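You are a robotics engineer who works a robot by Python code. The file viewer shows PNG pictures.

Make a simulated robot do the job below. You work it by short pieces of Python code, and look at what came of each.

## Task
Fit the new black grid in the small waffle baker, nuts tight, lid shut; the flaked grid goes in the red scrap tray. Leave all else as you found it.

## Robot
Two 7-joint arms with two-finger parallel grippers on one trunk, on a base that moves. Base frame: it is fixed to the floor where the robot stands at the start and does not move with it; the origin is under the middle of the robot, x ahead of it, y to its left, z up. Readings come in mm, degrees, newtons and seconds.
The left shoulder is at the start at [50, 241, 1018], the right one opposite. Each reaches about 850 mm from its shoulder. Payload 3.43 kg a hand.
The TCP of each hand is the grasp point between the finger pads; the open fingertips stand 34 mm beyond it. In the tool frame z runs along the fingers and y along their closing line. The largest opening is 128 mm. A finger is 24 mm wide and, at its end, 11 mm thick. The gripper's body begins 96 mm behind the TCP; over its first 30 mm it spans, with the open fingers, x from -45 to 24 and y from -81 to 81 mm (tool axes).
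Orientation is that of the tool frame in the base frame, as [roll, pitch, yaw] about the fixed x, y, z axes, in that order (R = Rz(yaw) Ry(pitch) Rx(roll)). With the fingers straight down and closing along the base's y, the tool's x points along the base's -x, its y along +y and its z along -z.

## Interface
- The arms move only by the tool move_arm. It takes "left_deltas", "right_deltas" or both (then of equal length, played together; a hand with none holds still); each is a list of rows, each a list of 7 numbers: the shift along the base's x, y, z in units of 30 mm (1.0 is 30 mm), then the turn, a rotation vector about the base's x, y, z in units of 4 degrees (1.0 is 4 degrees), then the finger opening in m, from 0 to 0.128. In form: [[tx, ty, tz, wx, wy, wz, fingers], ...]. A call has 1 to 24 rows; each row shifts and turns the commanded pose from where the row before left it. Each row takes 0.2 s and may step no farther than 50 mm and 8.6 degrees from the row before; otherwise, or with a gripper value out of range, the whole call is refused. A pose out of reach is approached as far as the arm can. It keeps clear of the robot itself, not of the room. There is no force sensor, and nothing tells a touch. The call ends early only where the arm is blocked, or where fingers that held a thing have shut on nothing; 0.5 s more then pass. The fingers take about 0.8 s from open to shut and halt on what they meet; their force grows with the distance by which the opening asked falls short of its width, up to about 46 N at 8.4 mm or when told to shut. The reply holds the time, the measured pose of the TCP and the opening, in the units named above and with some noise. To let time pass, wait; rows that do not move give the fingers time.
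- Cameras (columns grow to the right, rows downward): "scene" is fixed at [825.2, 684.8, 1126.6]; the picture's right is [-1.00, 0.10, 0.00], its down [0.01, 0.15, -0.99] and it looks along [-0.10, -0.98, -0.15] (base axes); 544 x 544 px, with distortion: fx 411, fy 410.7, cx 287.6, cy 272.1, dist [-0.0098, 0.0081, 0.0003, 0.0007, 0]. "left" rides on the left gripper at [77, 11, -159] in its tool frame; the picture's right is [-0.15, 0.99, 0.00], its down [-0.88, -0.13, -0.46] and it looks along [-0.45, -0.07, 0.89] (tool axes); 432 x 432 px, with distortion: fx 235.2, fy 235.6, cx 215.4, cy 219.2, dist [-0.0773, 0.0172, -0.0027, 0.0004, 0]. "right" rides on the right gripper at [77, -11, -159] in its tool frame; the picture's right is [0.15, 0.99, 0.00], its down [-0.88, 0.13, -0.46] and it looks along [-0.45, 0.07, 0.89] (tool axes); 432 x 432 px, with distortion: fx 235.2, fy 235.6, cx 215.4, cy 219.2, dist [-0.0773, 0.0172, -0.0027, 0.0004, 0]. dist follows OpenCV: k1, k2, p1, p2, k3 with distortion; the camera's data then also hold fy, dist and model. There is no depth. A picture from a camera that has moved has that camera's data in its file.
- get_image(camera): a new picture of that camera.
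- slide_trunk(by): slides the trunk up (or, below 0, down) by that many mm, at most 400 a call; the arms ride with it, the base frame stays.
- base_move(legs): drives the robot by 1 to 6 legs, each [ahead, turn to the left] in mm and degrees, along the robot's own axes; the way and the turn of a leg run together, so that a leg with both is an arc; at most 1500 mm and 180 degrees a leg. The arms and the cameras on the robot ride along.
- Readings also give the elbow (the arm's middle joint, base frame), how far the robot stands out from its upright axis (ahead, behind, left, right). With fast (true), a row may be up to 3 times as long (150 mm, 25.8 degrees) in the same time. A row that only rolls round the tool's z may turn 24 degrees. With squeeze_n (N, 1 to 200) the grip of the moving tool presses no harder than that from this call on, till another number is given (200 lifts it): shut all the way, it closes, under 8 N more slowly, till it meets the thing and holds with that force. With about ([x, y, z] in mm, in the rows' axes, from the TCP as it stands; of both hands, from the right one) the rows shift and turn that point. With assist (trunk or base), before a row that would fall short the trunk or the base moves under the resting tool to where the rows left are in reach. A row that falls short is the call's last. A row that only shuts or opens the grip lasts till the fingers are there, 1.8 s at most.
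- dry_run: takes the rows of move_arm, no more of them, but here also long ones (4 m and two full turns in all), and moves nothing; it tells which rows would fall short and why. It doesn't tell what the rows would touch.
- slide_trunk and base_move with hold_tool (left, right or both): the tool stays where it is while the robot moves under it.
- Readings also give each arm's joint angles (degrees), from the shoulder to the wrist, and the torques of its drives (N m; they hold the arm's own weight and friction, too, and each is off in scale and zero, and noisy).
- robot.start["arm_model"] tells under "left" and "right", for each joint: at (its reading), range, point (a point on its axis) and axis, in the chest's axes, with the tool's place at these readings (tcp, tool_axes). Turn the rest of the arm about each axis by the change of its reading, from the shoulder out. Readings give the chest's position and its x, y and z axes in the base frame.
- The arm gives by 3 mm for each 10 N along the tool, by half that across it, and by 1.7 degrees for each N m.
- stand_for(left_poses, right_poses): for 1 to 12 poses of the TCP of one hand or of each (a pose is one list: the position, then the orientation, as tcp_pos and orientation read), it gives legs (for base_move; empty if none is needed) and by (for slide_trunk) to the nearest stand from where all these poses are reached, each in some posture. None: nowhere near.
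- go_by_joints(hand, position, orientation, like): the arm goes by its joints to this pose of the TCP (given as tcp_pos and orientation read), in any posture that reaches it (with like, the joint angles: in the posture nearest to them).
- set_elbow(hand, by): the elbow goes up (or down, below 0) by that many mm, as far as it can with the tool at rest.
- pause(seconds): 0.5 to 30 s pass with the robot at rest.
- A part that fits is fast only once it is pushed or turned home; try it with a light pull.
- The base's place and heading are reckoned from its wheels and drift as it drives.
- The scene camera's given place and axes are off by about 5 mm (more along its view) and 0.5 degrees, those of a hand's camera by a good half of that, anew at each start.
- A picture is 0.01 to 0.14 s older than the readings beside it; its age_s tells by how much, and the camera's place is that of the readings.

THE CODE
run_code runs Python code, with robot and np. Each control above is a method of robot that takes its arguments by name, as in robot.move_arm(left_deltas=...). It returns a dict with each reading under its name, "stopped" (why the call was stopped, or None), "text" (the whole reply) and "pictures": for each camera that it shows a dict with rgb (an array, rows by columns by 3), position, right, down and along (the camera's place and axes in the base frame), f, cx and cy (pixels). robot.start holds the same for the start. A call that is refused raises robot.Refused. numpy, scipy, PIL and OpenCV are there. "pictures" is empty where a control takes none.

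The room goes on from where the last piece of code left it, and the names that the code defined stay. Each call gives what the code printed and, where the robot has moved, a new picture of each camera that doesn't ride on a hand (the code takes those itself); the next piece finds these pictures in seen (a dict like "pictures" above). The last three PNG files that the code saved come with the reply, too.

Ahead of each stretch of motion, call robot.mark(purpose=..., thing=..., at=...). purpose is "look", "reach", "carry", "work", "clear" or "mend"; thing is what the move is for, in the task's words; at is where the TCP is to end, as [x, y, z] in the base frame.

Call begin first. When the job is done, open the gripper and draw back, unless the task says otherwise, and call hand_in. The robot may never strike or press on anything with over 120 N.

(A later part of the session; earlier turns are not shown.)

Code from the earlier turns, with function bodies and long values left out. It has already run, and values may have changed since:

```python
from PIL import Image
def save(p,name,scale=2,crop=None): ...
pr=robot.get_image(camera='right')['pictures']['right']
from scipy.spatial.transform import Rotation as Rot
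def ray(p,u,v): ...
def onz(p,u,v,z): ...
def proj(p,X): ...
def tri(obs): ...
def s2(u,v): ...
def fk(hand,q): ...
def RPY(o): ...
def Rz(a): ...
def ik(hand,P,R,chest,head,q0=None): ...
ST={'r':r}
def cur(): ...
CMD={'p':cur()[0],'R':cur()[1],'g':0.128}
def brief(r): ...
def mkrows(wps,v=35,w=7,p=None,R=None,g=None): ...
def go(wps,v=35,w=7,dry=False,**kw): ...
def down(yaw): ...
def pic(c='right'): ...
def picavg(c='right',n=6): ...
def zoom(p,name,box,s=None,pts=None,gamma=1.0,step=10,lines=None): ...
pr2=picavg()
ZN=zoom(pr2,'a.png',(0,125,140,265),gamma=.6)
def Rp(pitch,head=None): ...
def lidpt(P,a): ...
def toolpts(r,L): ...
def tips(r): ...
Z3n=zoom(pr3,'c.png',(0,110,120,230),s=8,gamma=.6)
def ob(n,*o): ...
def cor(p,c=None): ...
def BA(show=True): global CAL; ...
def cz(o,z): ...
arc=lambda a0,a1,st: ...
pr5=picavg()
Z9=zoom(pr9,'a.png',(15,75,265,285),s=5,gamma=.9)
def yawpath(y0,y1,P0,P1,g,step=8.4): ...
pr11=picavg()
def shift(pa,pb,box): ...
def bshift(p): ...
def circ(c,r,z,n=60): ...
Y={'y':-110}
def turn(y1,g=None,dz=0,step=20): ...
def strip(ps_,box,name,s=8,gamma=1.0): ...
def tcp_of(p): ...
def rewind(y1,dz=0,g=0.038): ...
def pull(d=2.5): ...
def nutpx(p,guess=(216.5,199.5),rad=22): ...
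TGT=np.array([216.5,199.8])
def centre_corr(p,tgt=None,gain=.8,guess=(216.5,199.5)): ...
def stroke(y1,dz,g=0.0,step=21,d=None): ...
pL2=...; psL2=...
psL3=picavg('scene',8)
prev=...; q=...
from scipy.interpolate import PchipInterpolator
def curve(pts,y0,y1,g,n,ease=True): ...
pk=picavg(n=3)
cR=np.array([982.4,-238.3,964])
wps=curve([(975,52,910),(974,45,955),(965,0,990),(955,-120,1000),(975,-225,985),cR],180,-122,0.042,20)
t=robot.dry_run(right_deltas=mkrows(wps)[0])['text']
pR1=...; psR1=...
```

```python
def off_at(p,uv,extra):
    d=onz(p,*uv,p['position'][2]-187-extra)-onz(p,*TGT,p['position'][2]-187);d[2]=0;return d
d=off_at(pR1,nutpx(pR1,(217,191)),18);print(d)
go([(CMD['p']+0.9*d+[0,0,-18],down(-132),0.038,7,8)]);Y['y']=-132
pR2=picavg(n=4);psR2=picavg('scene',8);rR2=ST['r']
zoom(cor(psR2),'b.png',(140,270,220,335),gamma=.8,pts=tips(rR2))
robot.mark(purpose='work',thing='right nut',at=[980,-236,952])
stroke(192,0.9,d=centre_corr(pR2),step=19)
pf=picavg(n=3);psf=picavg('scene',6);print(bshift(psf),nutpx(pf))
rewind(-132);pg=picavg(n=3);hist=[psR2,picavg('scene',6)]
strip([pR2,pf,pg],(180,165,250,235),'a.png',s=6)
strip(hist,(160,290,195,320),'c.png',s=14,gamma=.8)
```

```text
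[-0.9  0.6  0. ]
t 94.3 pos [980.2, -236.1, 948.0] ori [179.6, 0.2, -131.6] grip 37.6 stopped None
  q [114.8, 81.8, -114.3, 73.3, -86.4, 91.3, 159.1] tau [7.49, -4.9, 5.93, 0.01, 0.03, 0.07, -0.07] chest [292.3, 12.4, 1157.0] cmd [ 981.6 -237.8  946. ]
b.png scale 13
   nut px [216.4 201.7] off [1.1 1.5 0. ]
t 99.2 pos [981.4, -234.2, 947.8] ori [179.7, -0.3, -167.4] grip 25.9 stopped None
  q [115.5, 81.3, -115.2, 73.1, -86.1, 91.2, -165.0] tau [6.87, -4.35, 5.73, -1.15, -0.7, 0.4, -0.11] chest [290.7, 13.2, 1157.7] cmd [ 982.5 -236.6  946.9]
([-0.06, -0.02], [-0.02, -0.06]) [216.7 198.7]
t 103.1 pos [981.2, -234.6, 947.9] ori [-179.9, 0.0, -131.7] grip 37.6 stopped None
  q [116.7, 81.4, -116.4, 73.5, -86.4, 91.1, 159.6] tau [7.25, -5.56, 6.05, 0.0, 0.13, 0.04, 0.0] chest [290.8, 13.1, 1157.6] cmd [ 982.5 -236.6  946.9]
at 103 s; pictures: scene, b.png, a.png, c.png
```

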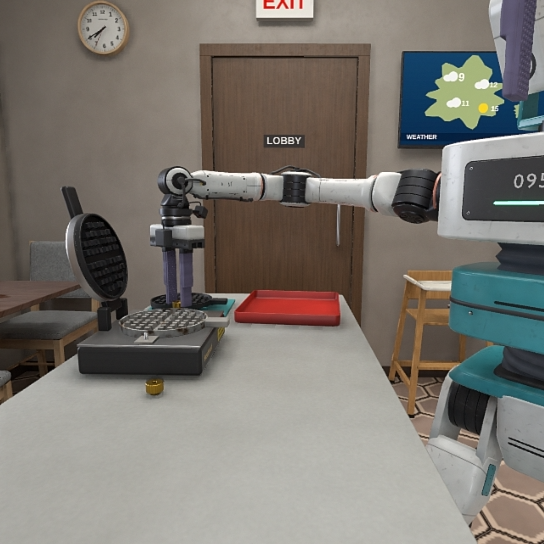

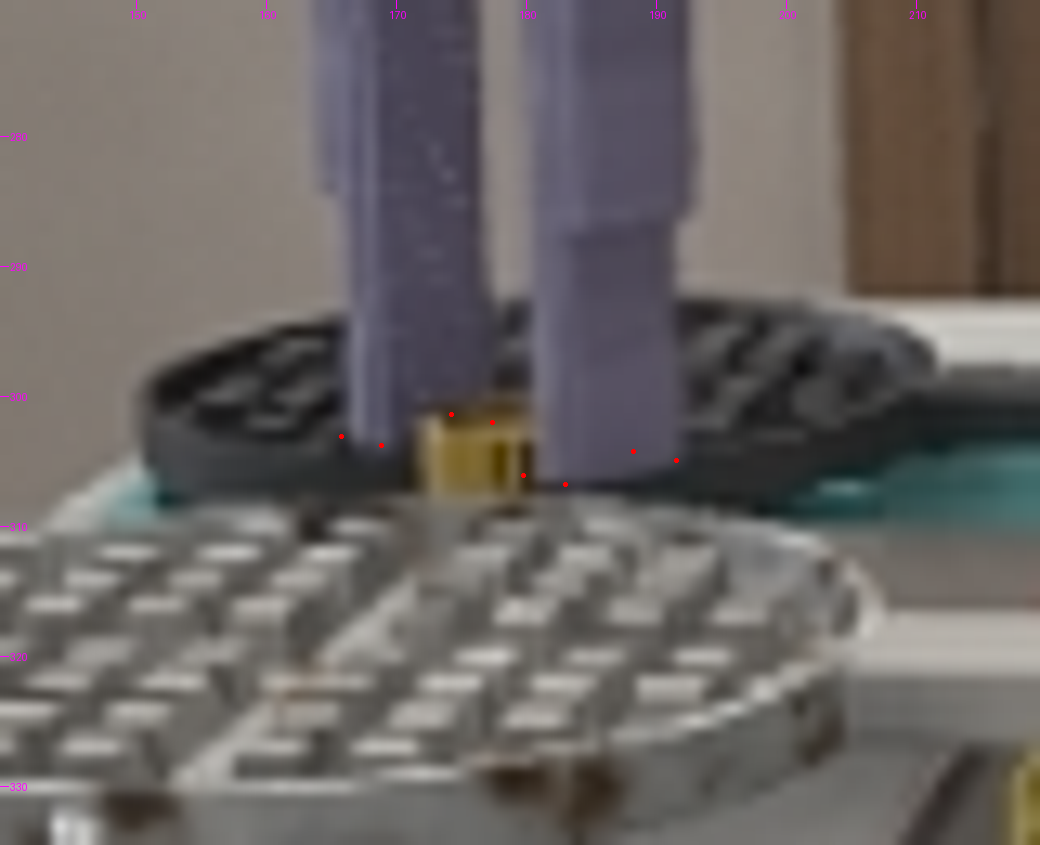

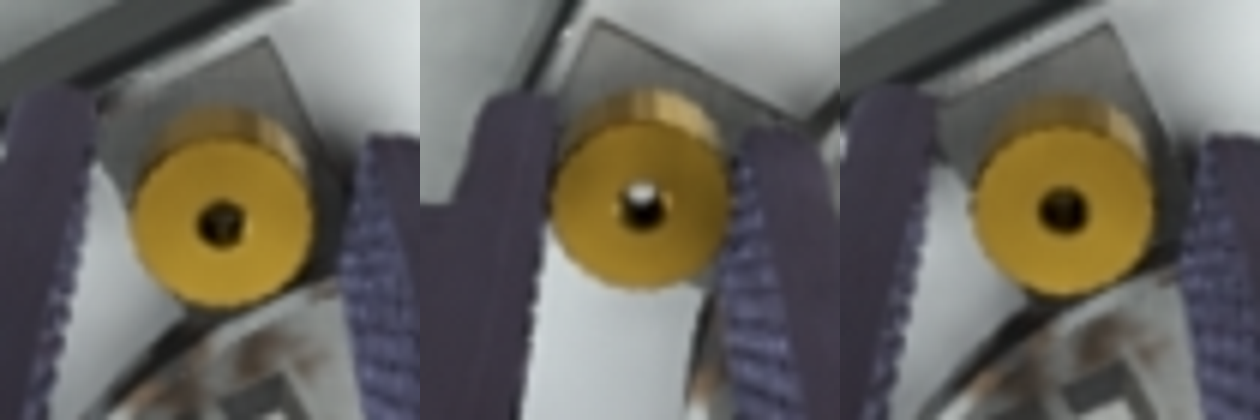

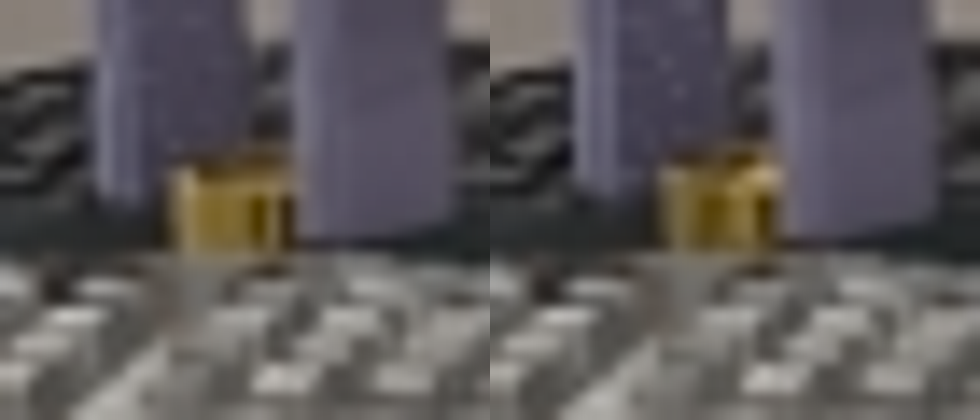

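```python
for k in range(5):
    r=stroke(192,0.9,d=centre_corr(pg,gain=.6))
    pf=picavg(n=2);psf=picavg('scene',3);b=bshift(psf);print(k+2,b,nutpx(pf))
    assert np.abs(b).max()<.4 and r['right_grip_width']>23 and not r['stopped']
    if k<4:
        rewind(-132);pg=picavg(n=3);hist.append(picavg('scene',4))
f=pull(3.5)
pf=picavg(n=3);psf=picavg('scene',6)
strip([pg,pf],(180,165,250,235),'a.png',s=6)
strip(hist+[psf],(163,290,193,320),'c.png',s=6,gamma=.8)
```

```text
nut px [216.8 199.7] off [-0.3  0.1  0. ]
t 108.0 pos [980.9, -234.8, 950.2] ori [179.8, -0.2, -167.5] grip 26.1 stopped None
  q [114.9, 81.4, -114.2, 73.2, -86.4, 91.6, -164.7] tau [7.73, -5.0, 6.45, -0.49, -0.38, 0.24, -0.07] chest [290.9, 13.0, 1157.7] cmd [ 982.5 -236.6  947.8]
2 ([-0.07, -0.03], [-0.01, -0.03]) [216.5 199.1]
t 112.1 pos [981.8, -234.1, 949.3] ori [179.7, -0.1, -131.9] grip 37.6 stopped None
  q [116.8, 81.0, -116.7, 72.8, -85.8, 91.2, 159.5] tau [7.12, -5.93, 5.8, -0.46, 0.08, 0.18, -0.09] chest [290.7, 12.9, 1157.8] cmd [ 982.5 -236.6  947.8]
   nut px [216.6 198.8] off [-0.6 -0.7  0. ]
t 117.1 pos [980.2, -234.6, 950.8] ori [179.5, -0.1, -167.3] grip 25.5 stopped None
  q [117.9, 81.3, -117.6, 73.1, -85.7, 91.2, -165.2] tau [7.41, -5.6, 5.93, -1.31, -0.72, -0.08, -0.09] chest [290.5, 13.2, 1157.3] cmd [ 982.1 -237.   948.7]
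3 ([-0.05, -0.03], [-0.02, -0.04]) [216.4 200. ]
t 120.9 pos [981.0, -236.1, 951.1] ori [179.7, -0.1, -131.7] grip 37.6 stopped None
  q [121.3, 80.8, -121.7, 72.8, -85.0, 90.8, 159.1] tau [7.03, -6.16, 6.08, -0.19, -0.07, 0.0, -0.02] chest [290.7, 13.1, 1157.3] cmd [ 982.1 -237.   948.7]
   nut px [217.5 199.7] off [-0.7  0.4  0. ]
t 125.7 pos [978.7, -235.0, 952.5] ori [179.7, -0.2, -167.5] grip 25.7 stopped None
  q [116.7, 81.4, -115.9, 73.2, -86.1, 91.7, -164.9] tau [6.64, -6.11, 5.76, -0.49, -0.48, -0.39, -0.09] chest [290.2, 13.1, 1157.6] cmd [ 981.7 -236.8  949.6]
4 ([-0.05, -0.03], [-0.01, -0.04]) [216.3 200.2]
t 129.6 pos [979.6, -234.4, 950.8] ori [179.9, -0.1, -131.7] grip 38.4 stopped None
  q [118.3, 81.5, -117.8, 73.6, -86.1, 91.3, 159.6] tau [7.2, -6.52, 6.11, -0.67, 0.11, 0.13, -0.09] chest [290.7, 12.9, 1158.0] cmd [ 981.7 -236.8  949.6]
   nut px [216.1 200.3] off [0.6 0.2 0. ]
t 134.5 pos [979.5, -235.3, 952.8] ori [179.6, -0.1, -167.6] grip 25.3 stopped None
  q [118.9, 81.5, -118.3, 73.6, -85.9, 91.5, -164.5] tau [7.16, -6.38, 6.11, -0.7, 0.08, 0.06, -0.02] chest [290.8, 12.8, 1157.5] cmd [ 981.7 -236.8  950.5]
5 ([-0.05, -0.01], [-0.0, -0.07]) [216.5 200.6]
t 138.6 pos [979.4, -235.5, 952.8] ori [-179.9, 0.1, -131.8] grip 38.4 stopped None
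  q [116.1, 81.8, -114.9, 74.0, -86.8, 91.8, 160.0] tau [7.87, -5.35, 5.97, -0.23, 0.01, 0.12, -0.08] chest [290.7, 12.9, 1158.0] cmd [ 981.7 -236.8  950.5]
   nut px [215.4 200. ] off [ 0.9 -0.4  0. ]
t 143.7 pos [980.3, -235.7, 953.3] ori [179.6, 0.0, -167.3] grip 25.5 stopped None
  q [118.7, 81.3, -118.0, 73.3, -85.9, 91.5, -165.0] tau [7.04, -5.63, 6.22, -0.3, -0.18, 0.17, 0.01] chest [291.5, 12.9, 1156.8] cmd [ 982.2 -237.   951.4]
6 ([-0.05, -0.03], [-0.02, -0.04]) [216.1 199.8]
t 144.3 pos [980.8, -235.6, 955.2] ori [179.6, 0.1, -167.5] grip 25.5 stopped None
  q [118.9, 81.4, -117.6, 73.2, -85.9, 92.1, -165.0] tau [7.87, -6.18, 5.98, -1.07, -0.46, 0.43, -0.01] chest [291.5, 13.1, 1156.8] cmd [ 982.2 -237.   954.9]
   followed 1.9
at 144 s; pictures: scene, a.png, c.png
```

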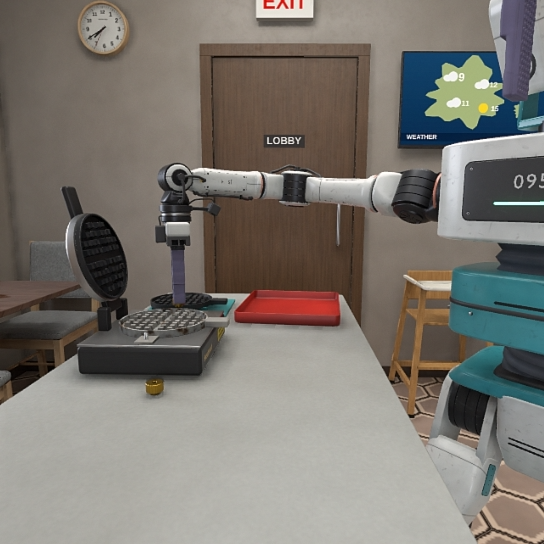

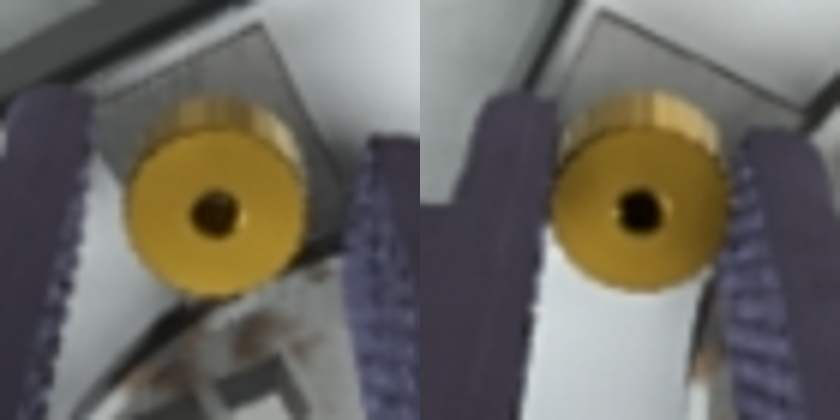

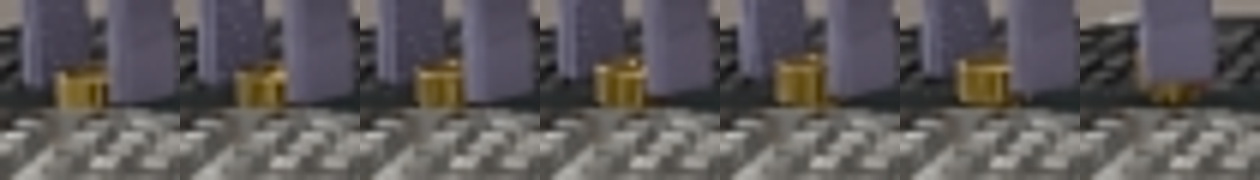

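```python
cmdR=CMD['p'].copy()
parkR=np.array([962,-307,883.3])
robot.mark(purpose='carry',thing='right nut',at=list(parkR))
f=pull(5)
if f>3:
    go([(CMD['p']+[0,0,13],None,0.0,7)])
    pR3=picavg(n=4);psR3=picavg('scene',6);print(nutpx(pR3),bshift(psR3))
    if np.linalg.norm(nutpx(pR3)-TGT)<2:
        go(curve([(974,-268,974),(964,-301,952),(962,-307,915),(962,-307,890)],192,180,0.0,9)+[((962,-307,882.2),None,0.0,3)]);Y['y']=180
        pR4=picavg(n=4);print(nutpx(pR4));save(pR4,'r.png',2)
```

```text
t 144.9 pos [981.4, -236.0, 960.6] ori [179.8, 0.1, -167.5] grip 25.5 stopped None
  q [119.3, 81.2, -117.3, 73.0, -86.2, 92.9, -164.9] tau [8.09, -6.94, 6.17, -0.35, 0.04, 0.13, -0.02] chest [291.4, 12.8, 1156.9] cmd [ 982.2 -237.   959.9]
   followed 5.4
t 145.7 pos [981.8, -235.5, 974.9] ori [179.7, 0.1, -167.5] grip 25.5 stopped None
  q [120.4, 80.7, -116.1, 72.2, -86.5, 95.1, -165.2] tau [7.23, -7.26, 5.98, -0.28, 0.03, 0.14, -0.05] chest [291.5, 12.9, 1156.8] cmd [ 982.2 -237.   972.9]
[216.4 199.8] ([-0.04, -0.02], [-0.03, -0.03])
t 148.4 pos [960.6, -303.6, 885.0] ori [-180.0, 0.0, -179.4] grip 25.5 stopped None
  q [112.5, 90.5, -119.0, 74.0, -88.4, 83.9, -160.4] tau [4.67, -4.6, 5.39, 0.25, 0.05, -0.03, -0.06] chest [291.0, 13.1, 1156.9] cmd [ 962.  -307.   882.2]
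[216.6 199.8]
at 148 s; pictures: scene, r.png
```

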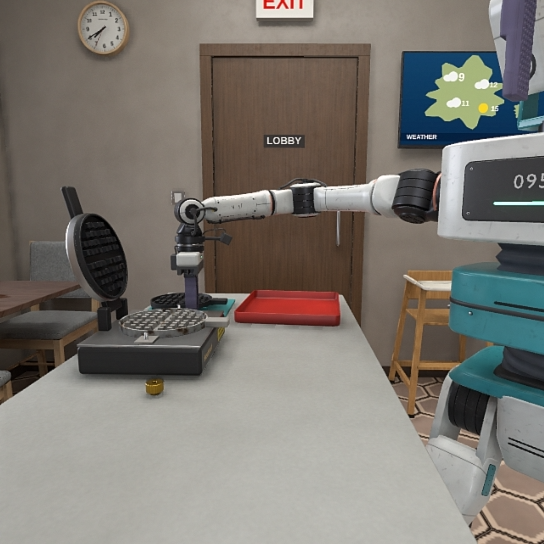

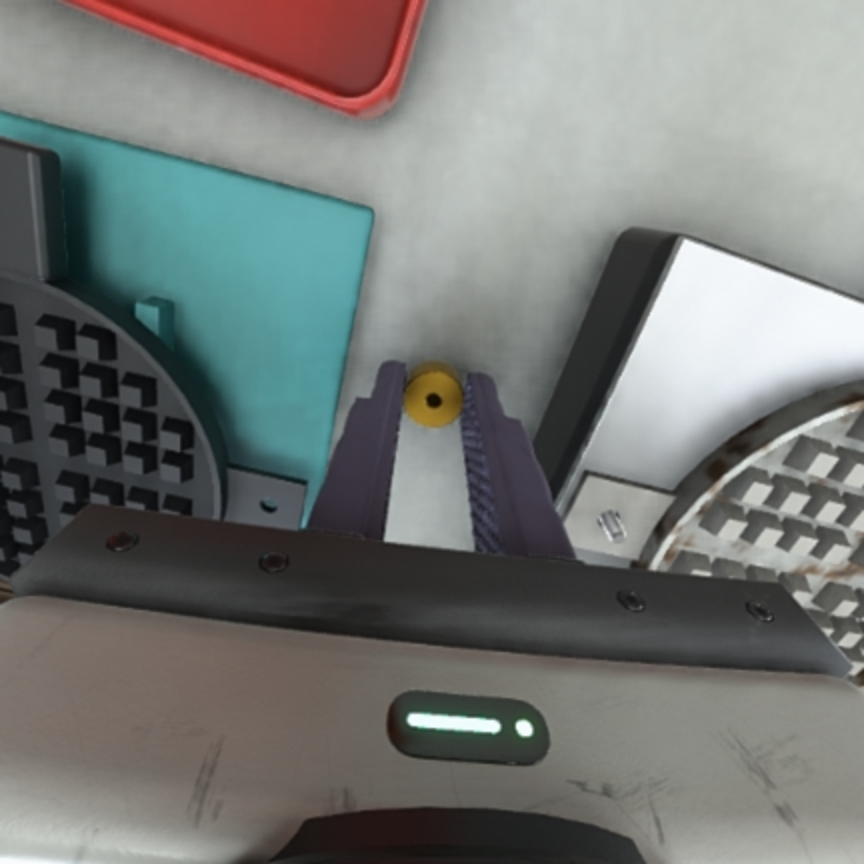

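```python
robot.mark(purpose='clear',thing='right nut',at=[962,-307,930])
go([(None,None,0.042)])
pR5=picavg(n=4);print(nutpx(pR5))
ZA=zoom(pR4,'a.png',(0,0,230,275),s=4,gamma=.7)
ZB=zoom(pR1,'b.png',(0,0,432,280),s=3,gamma=.7)
ZC=zoom(psR1,'c.png',(140,275,350,335),s=6,gamma=.7)
```

```text
t 148.9 pos [960.3, -305.7, 883.8] ori [179.6, -0.1, -179.4] grip 41.6 stopped None
  q [112.5, 90.8, -119.0, 74.0, -88.1, 83.6, -160.8] tau [4.95, -5.78, 5.81, -0.4, 0.09, 0.08, -0.05] chest [291.5, 13.0, 1156.8] cmd [ 962.  -307.   882.2]
[216.6 199.6]
a.png scale 4
b.png scale 3
c.png scale 6
at 149 s; pictures: scene, a.png, b.png, c.png
```

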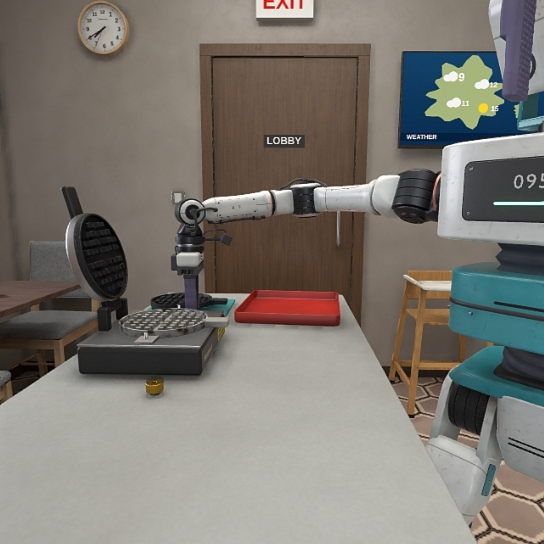

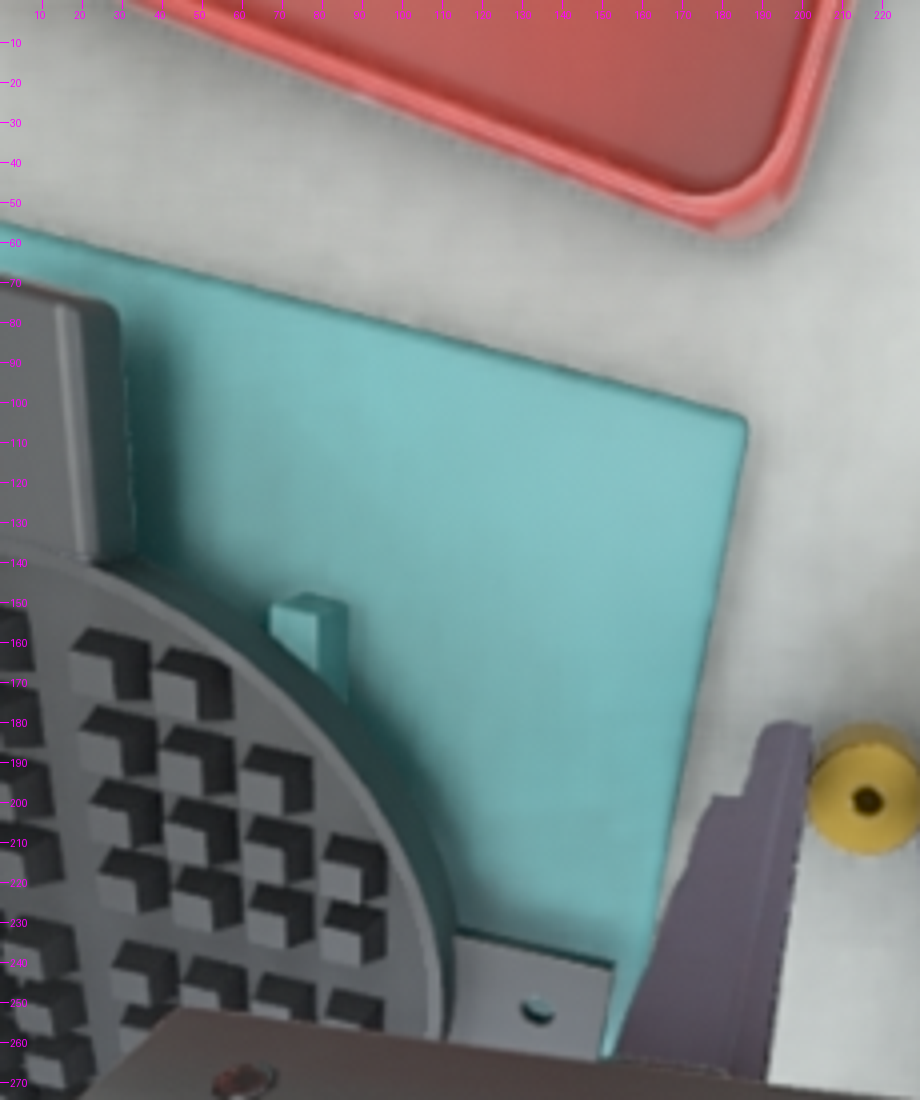

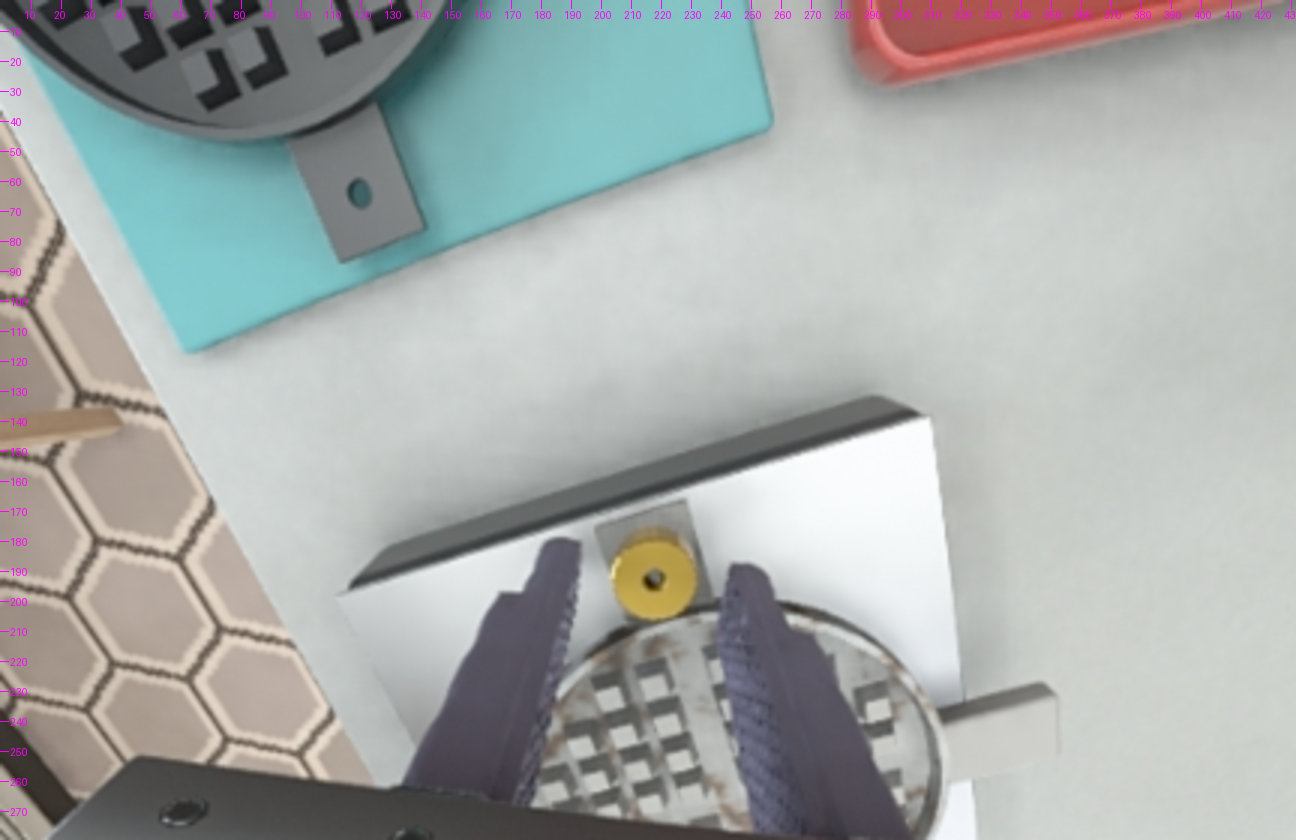

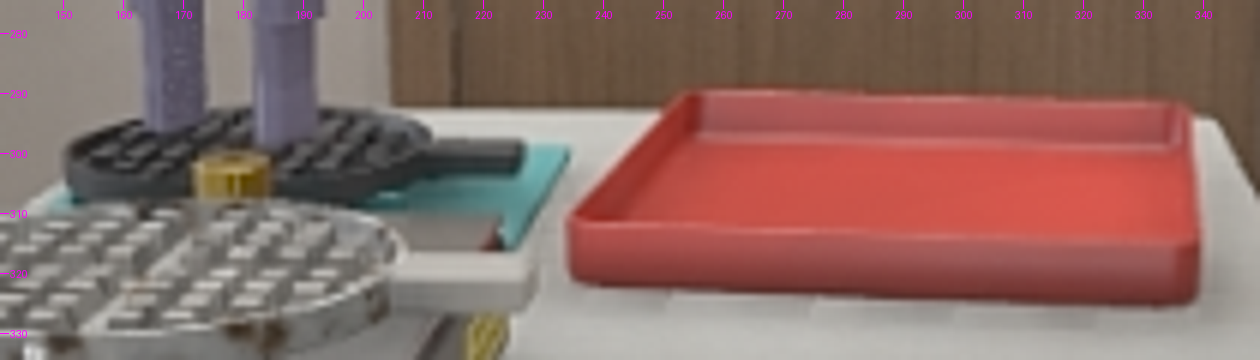

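```python
def ct(*obs): return tri([(cor(p),u,v) for p,u,v in obs])
print('new hole L',ct(ZA(537,1012),ZB(359,192),Z3n(666,666),(pr5,166/2-.5,126/2-.5)))
print('new ear corner',ct(ZA(614,970),ZB(426,228),Z3n(712,630)))
print('teal FL',ct(ZA(747,424),ZB(773,124),Z3n(550,156)))
print('new handle end L top',ct(ZA(72,303),ZN(437,183),ZC(522,148)))
print('tray corner',ct(ZA(765,203),ZB(890,58),ZC(572,218)))
print('old handle end R top',ct(ZB(1059,697),Z9(271,235),(pr11,364.5,28)))
print('old handle end L top',ct(ZB(1060,752),Z9(375,172),(pr11,359.5,70),ZC(522,279)))
for z in (866,):
    print([cz(ZC(*uv),z) for uv in [(567,220),(1202,243),(1190,103),(686,90)]])
    print([cz((pr2,u/2.5,v/2.5),z) for u,v in [(300,336),(0,276),(332,0)]])
    print([cz((pr,u/2,v/2),z) for u,v in [(335,522),(40,440)]])
print('new grid', [cz(ZN(*uv),z) for uv,z in [((134,566),858),((330,176),870),((437,183),870),((356,333),870),((455,343),870)]],cz(ZA(72,303),870),cz(ZA(88,555),870))
```

```text
new hole L (array([1021.9, -375.3,  865.9]), [array([-0.6, -0.7]), array([ 1.3, -0.4]), array([ 0.6, -0. ]), array([-0. ,  1.2])])
new ear corner (array([1008.5, -357.8,  864.5]), [array([-0.9, -0.2]), array([ 0.5, -0.2]), array([0.6, 0.2])])
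teal FL (array([ 890.8, -341.4,  844.6]), [array([-1.3,  0.8]), array([1. , 0.4]), array([ 0.2, -0.1])])
new handle end L top (array([ 884.9, -449.1,  878.1]), [array([-0.7, -1.2]), array([ 0.1, -0.6]), array([-0.6, -0.1])])
tray corner (array([ 857.5, -339.9,  870.8]), [array([-2.9,  1.9]), array([2.6, 0.9]), array([-0.2,  0.2])])
old handle end R top (array([ 862.6, -131. ,  908.4]), [array([ 0.6, -0.2]), array([-0.7,  0.2]), array([-1.4,  1.4])])
old handle end L top (array([ 865.7, -103.3,  908.3]), [array([0.6, 1.4]), array([-1.4,  0.1]), array([-1.8, -0.2]), array([0.3, 0.6])])
[array([ 859.6, -357.6,  866. ]), array([ 591.6, -307.5,  866. ]), array([ 530. , -608.6,  866. ]), array([ 803.4, -651.4,  866. ])]
[array([ 859.1, -343. ,  866. ]), array([ 819.4, -555.1,  866. ]), array([ 670. , -299.6,  866. ])]
[array([ 601. , -282.4,  866. ]), array([ 551.8, -567.7,  866. ])]
new grid [array([1005.9, -592.3,  858. ]), array([ 886.1, -484.1,  870. ]), array([ 887.7, -454.9,  870. ]), array([ 928.3, -488.9,  870. ]), array([ 930.7, -461. ,  870. ])] [ 885.7 -455.1  870. ] [ 928.6 -460.5  870. ]
at 149 s; pictures: none, as the robot has not moved
```

```python
SL=np.array([1005.6,-29.7,0]);SR=np.array([982.1,-236.9,0]);CC=(SL+SR)/2
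HG=-6.3;UG=Rz(HG)[:,0];WG=Rz(HG)[:,1]
GO=CC-101.5*UG+[0,0,933]
wps=curve([(962,-307,915),(955,-298,955),(915,-210,985),GO+[0,-10,45],GO+[0,0,20]],180,HG,0.048,14)
chk=wps+[(GO,None,.048,150),(GO+[0,0,60],None,0,150),((740,-300,980),down(-30),0,300,90),((640,-388,878),down(-50),0,300,90)]
t=robot.dry_run(right_deltas=mkrows(chk)[0])['text'];print(t)
if 'short' not in t:
    robot.mark(purpose='reach',thing='flaked grid',at=list(GO))
    go([(w[0],w[1],0.042 if i<4 else 0.048,w[3],w[4]) for i,w in enumerate(wps)],fast=True);Y['y']=HG
    pG1=picavg(n=4);rG1=ST['r'];psG1=picavg('scene',6)
    zoom(cor(pG1),'a.png',(0,0,432,290),s=3,pts=[x+[0,0,909-x[2]] for x in tips(rG1)])
    zoom(cor(psG1),'b.png',(170,280,250,345),gamma=.8,pts=tips(rG1))
```

```text
right hand would fall short: row 18 (row 18: joint 2 at its end (1 is at the shoulder); short by 58.0 mm and 7.0 degrees; another posture of the arm reaches the last pose; with assist the robot looks for a place from which the rows are in reach)
at 149 s; pictures: scene
```

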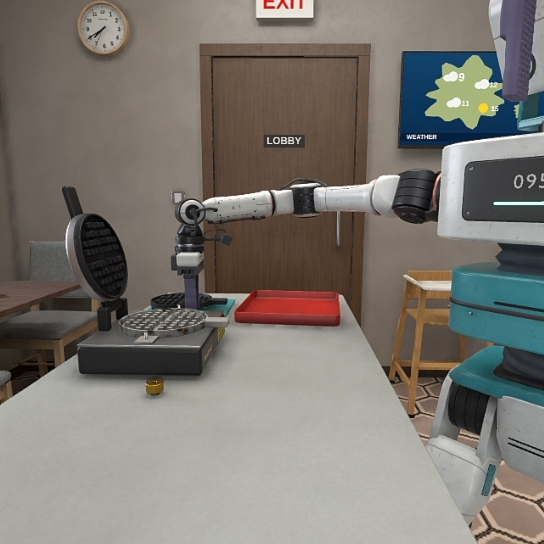

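```python
TC=np.array([705,-458,0.])
for h,k in [(-101,80),(-120,88),(-135,95),(-146,95)]:
    P=TC-k*Rz(h)[:,0]
    chk=[((962,-307,960),None,.048,300),(GO+[0,0,40],down(90),.048,300,100),(GO,down(HG),.048,300,100),(GO+[0,0,50],None,0,150),((820,-260,985),down((h+HG)/2),0,300,90),(P+[0,0,930],down(h),0,300,90),(P+[0,0,875],down(h),0,300,90)]
    print(h,P,robot.dry_run(right_deltas=mkrows(chk)[0])['text'])
print(robot.dry_run(right_deltas=mkrows([((962,-307,960),None,.048,300),((910,-468,950),down(90),.048,300,100),((910,-468,895),down(-7),.048,300,100)])[0])['text'])
```

```text
-101 [ 720.3 -379.5    0. ] every row is in reach
-120 [ 749.  -381.8    0. ] every row is in reach
-135 [ 772.2 -390.8    0. ] every row is in reach
-146 [ 783.8 -404.9    0. ] every row is in reach
every row is in reach
at 149 s; pictures: scene
```

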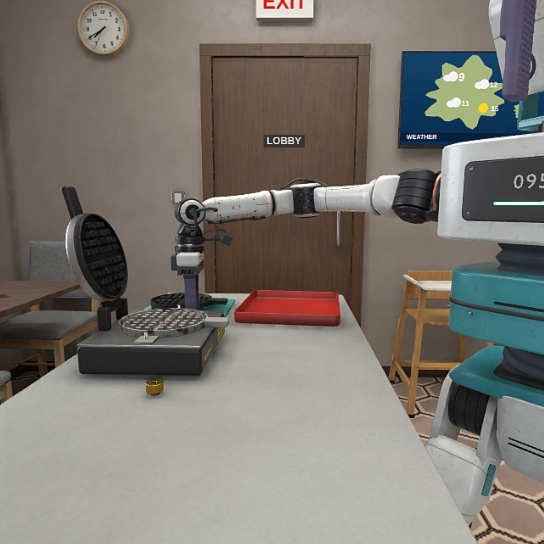

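```python
robot.mark(purpose='reach',thing='flaked grid',at=list(GO))
go([(w[0],w[1],0.042 if i<4 else 0.048,w[3],w[4]) for i,w in enumerate(wps)],fast=True);Y['y']=HG
pG1=picavg(n=4);rG1=ST['r'];psG1=picavg('scene',6)
ZG1=zoom(cor(pG1),'a.png',(0,0,432,290),s=3,pts=[x+[0,0,909-x[2]] for x in tips(rG1)])
zoom(cor(psG1),'b.png',(170,280,250,345),gamma=.8,pts=tips(rG1))
```

```text
t 152.1 pos [890.1, -119.1, 954.9] ori [179.8, -0.1, -6.0] grip 47.8 stopped None
  q [118.6, 80.9, -115.9, 101.3, -85.5, 91.8, 62.2] tau [7.77, -4.59, 6.38, -0.35, -0.07, 0.08, -0.08] chest [292.9, 11.5, 1156.6] cmd [ 893.  -122.2  953. ]
a.png scale 3
b.png scale 13
at 152 s; pictures: scene, a.png, b.png
```

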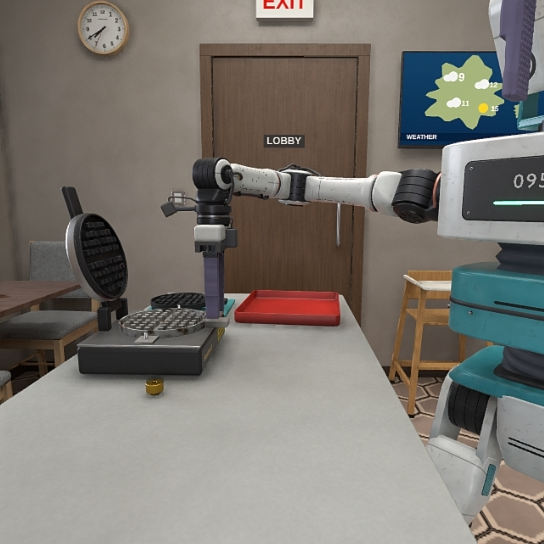

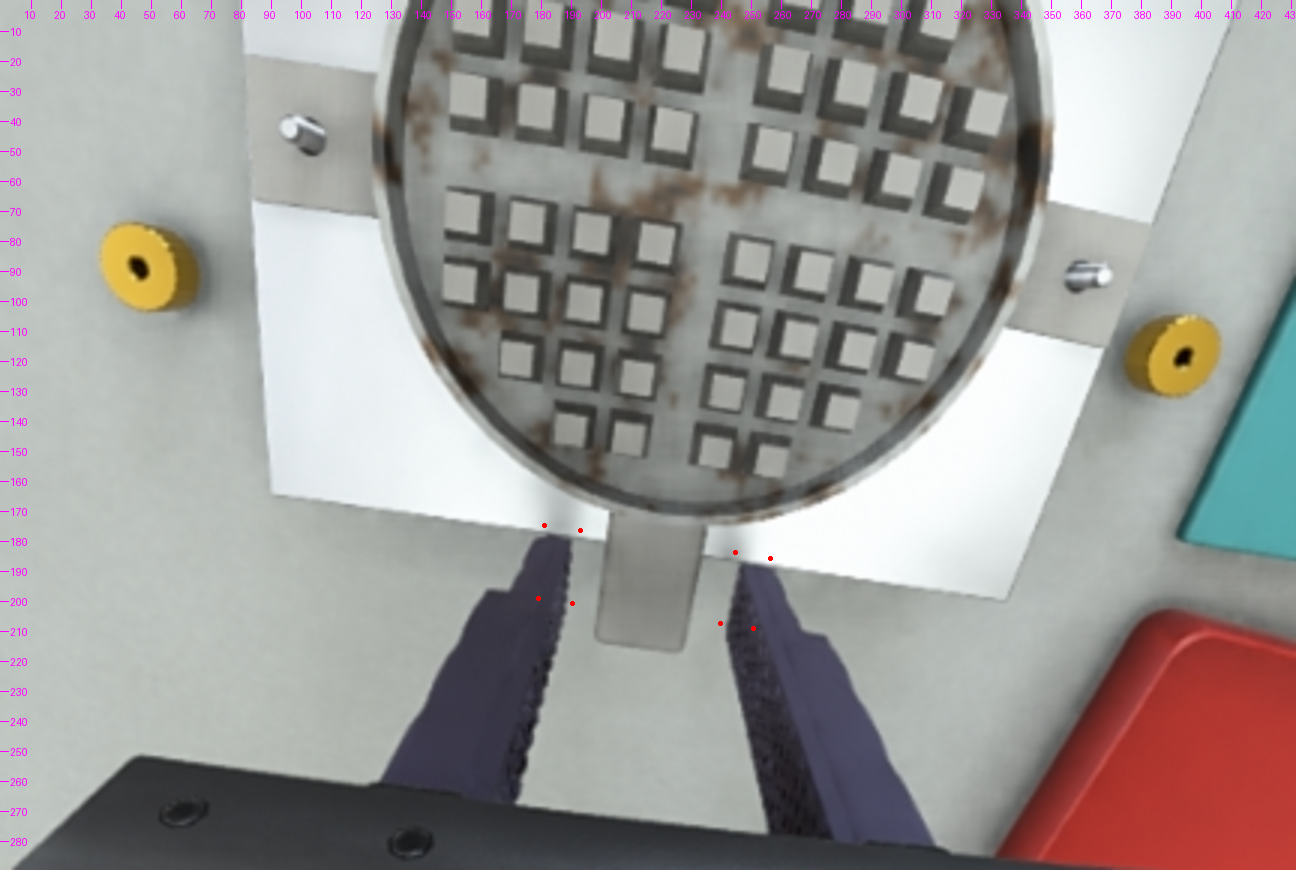

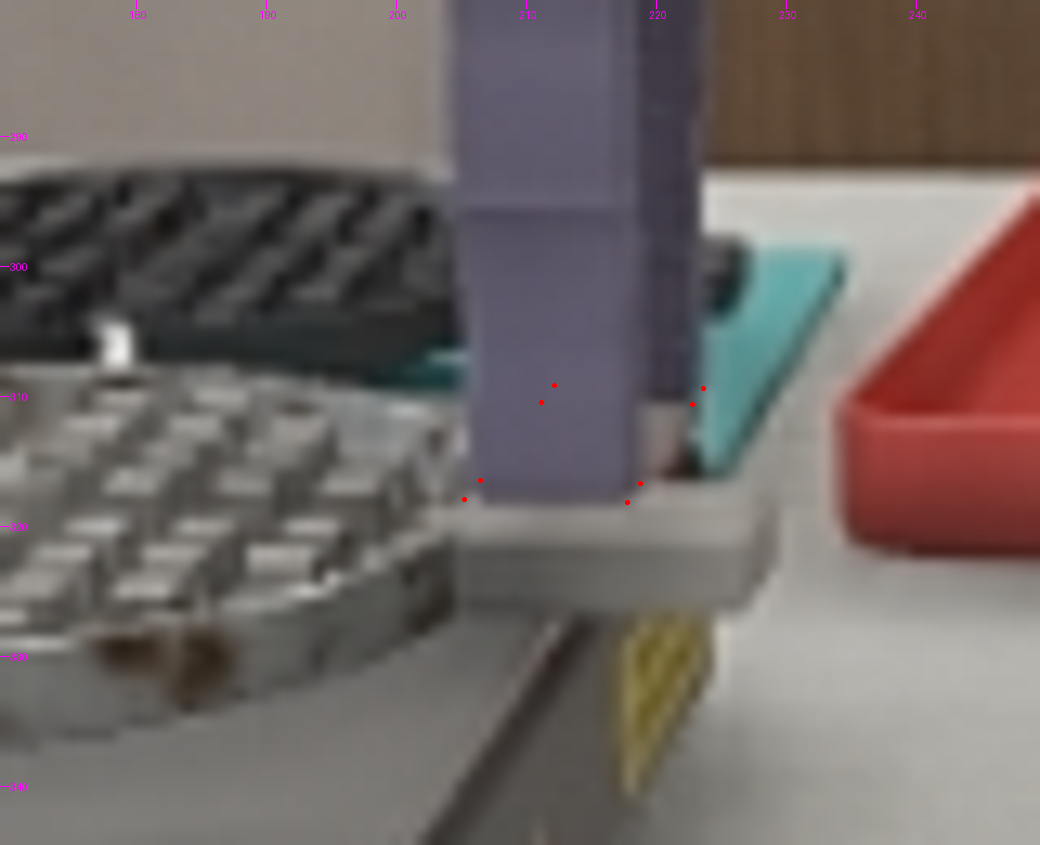

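```python
go([(CMD['p']+[0,0.3,-22],None,0.042,8),(None,None,0.0)])
cmdG=CMD['p'].copy()
pG2=picavg(n=6);rG2=ST['r'];psG2=picavg('scene',8)
robot.mark(purpose='carry',thing='flaked grid',at=[778,-397,876])
go([(CMD['p']+[0,0,8],None,0.0,3)])
pG3=picavg(n=6);rG3=ST['r'];psG3=picavg('scene',8);print(bshift(psG3))
ZG2=zoom(pG2,'a.png',(0,0,432,230),s=3)
ZG3=zoom(pG3,'b.png',(0,0,432,230),s=3)
def vstrip(ps_,box,name,s=8,gamma=1.0):
    ims=[]
    for p in ps_:
        a=np.clip(np.asarray(p['rgb'],float)/255,0,1)**gamma*255
        ims.append(np.array(Image.fromarray(a.astype(np.uint8)).crop(box).resize(((box[2]-box[0])*s,(box[3]-box[1])*s),Image.BICUBIC)))
    Image.fromarray(np.vstack(ims)).save(name)
vstrip([psG2,psG3],(105,292,240,350),'c.png',s=9,gamma=.8)
```

```text
t 154.0 pos [890.9, -119.6, 932.4] ori [179.8, -0.1, -6.0] grip 29.6 stopped None
  q [115.9, 81.2, -116.8, 101.7, -86.7, 88.3, 62.2] tau [7.91, -3.76, 6.49, -0.2, -0.19, -0.2, -0.04] chest [292.9, 11.4, 1156.6] cmd [ 893.  -121.9  931. ]
t 155.0 pos [893.5, -121.6, 940.3] ori [179.7, 0.8, -5.9] grip 29.6 stopped None
  q [116.3, 81.0, -116.0, 100.7, -85.7, 89.9, 61.4] tau [9.6, -4.82, 7.8, -0.55, -0.38, -0.01, -0.01] chest [293.3, 11.3, 1156.6] cmd [ 893.  -121.9  939. ]
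([-0.03, -0.02], [-0.0, 0.04])
a.png scale 3
b.png scale 3
at 155 s; pictures: scene, a.png, b.png, c.png
```

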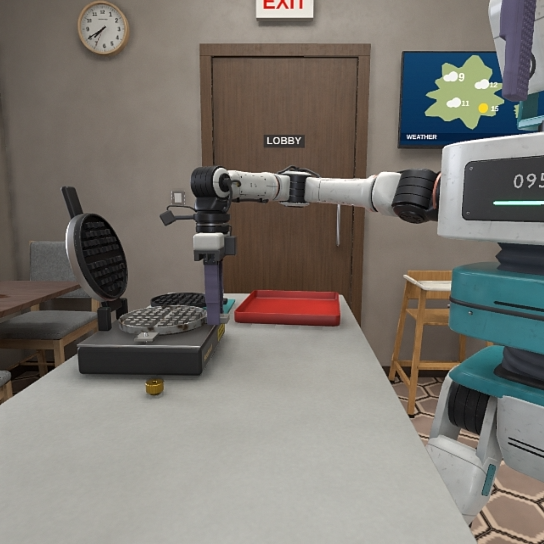

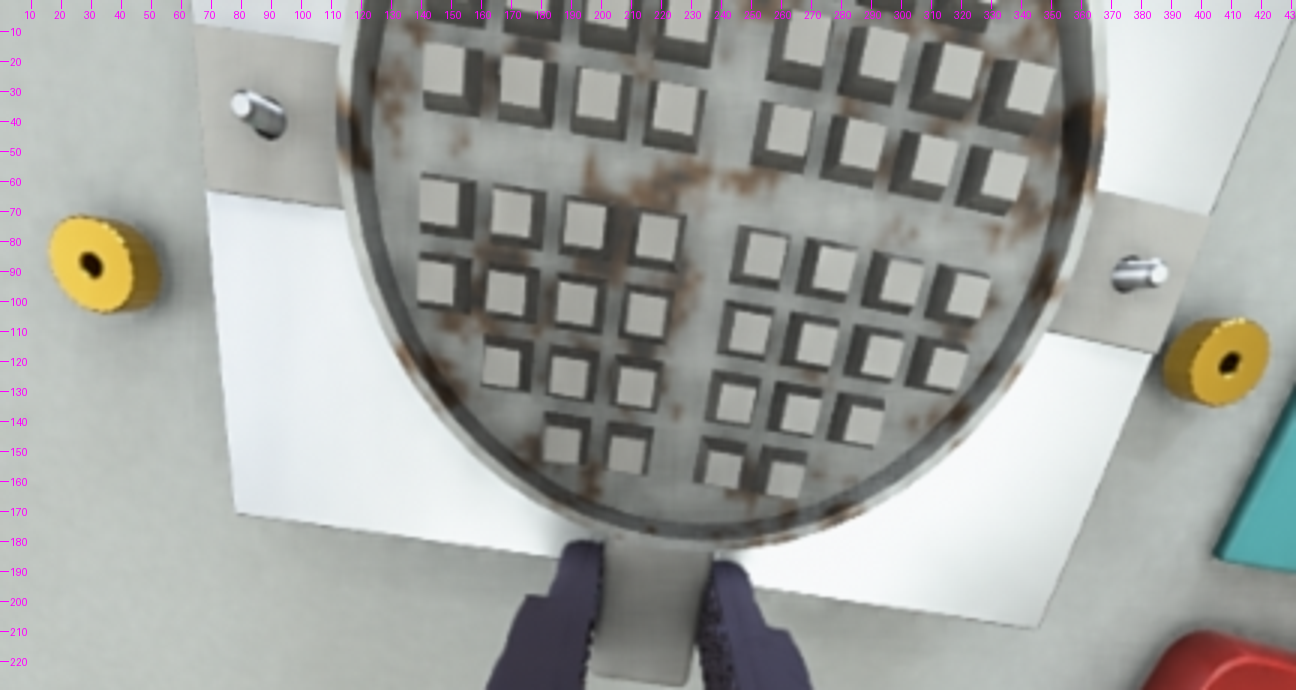

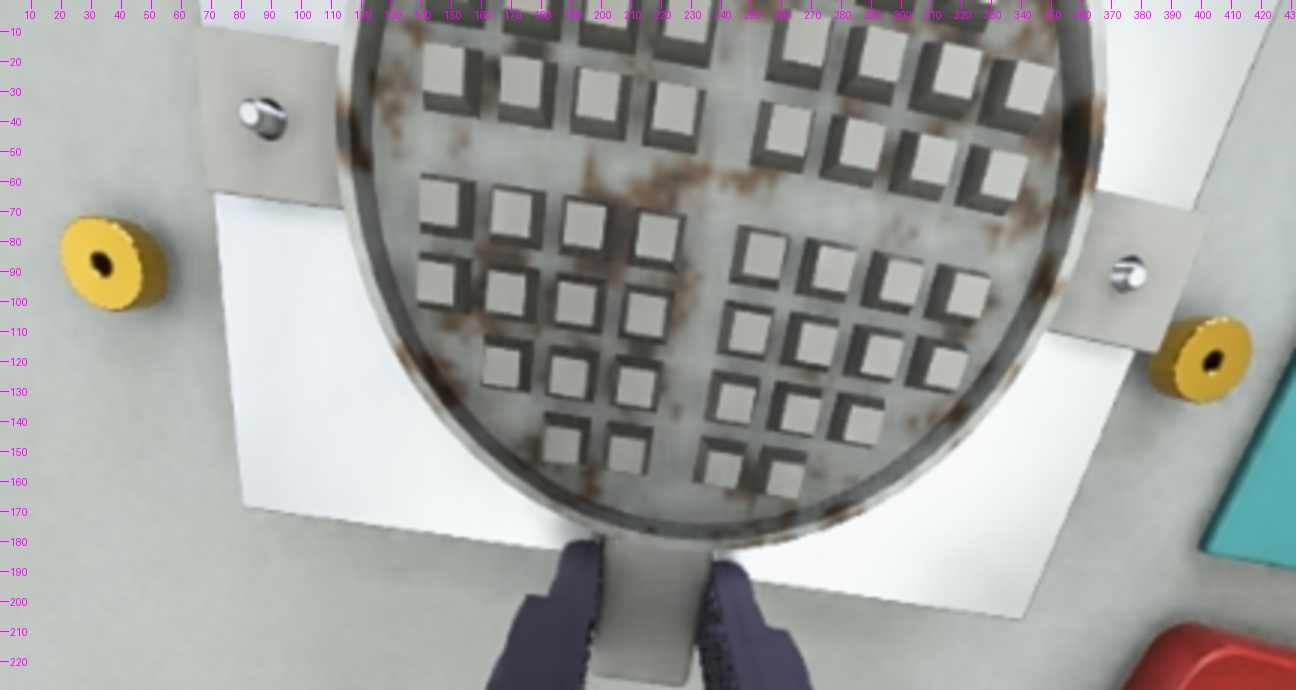

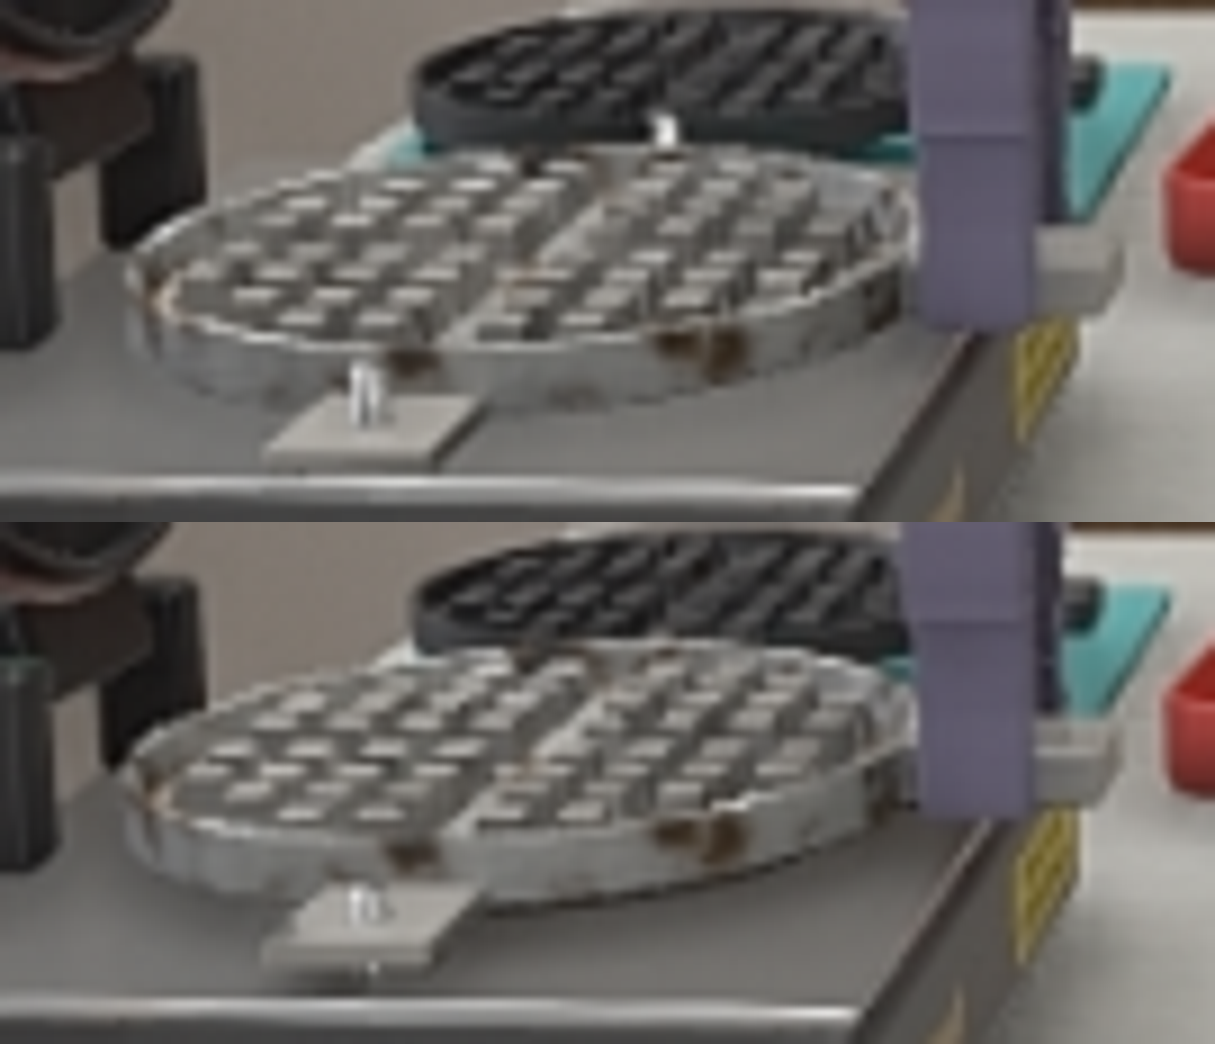

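```python
def Rg(h,tilt=0,roll=0): return Rz(h)@Rot.from_euler('yx',[-tilt,roll],degrees=True).as_matrix()@down(0)
go([(CMD['p']+[0,0,7],Rg(HG,0.7),0.0,3)])
pG4=picavg(n=6);rG4=ST['r'];psG4=picavg('scene',8);print(bshift(psG4))
go([(CMD['p']+[0,0,7],None,0.0,3)])
pG5=picavg(n=6);rG5=ST['r'];psG5=picavg('scene',8);print(bshift(psG5))
ZG4=zoom(pG4,'a.png',(0,0,432,230),s=3)
ZG5=zoom(pG5,'b.png',(0,0,432,230),s=3)
vstrip([psG4,psG5],(105,288,240,348),'c.png',s=9,gamma=.8)
```

```text
t 156.1 pos [891.7, -120.6, 947.2] ori [179.7, -0.4, -5.8] grip 29.6 stopped None
  q [117.1, 81.3, -115.2, 101.7, -86.3, 90.8, 62.2] tau [8.96, -5.5, 7.85, -0.54, -0.24, -0.02, -0.08] chest [293.3, 11.2, 1156.6] cmd [ 893.  -121.9  946. ]
([-0.03, -0.02], [-0.0, 0.05])
t 156.9 pos [890.4, -120.3, 953.9] ori [179.6, -0.7, -5.9] grip 29.6 stopped None
  q [117.6, 81.5, -114.6, 102.2, -86.4, 91.7, 62.5] tau [9.35, -5.01, 7.85, -0.63, -0.32, -0.05, -0.03] chest [293.2, 11.3, 1156.6] cmd [ 893.  -121.9  953. ]
([-0.04, -0.02], [0.03, 0.02])
a.png scale 3
b.png scale 3
at 157 s; pictures: scene, a.png, b.png, c.png
```

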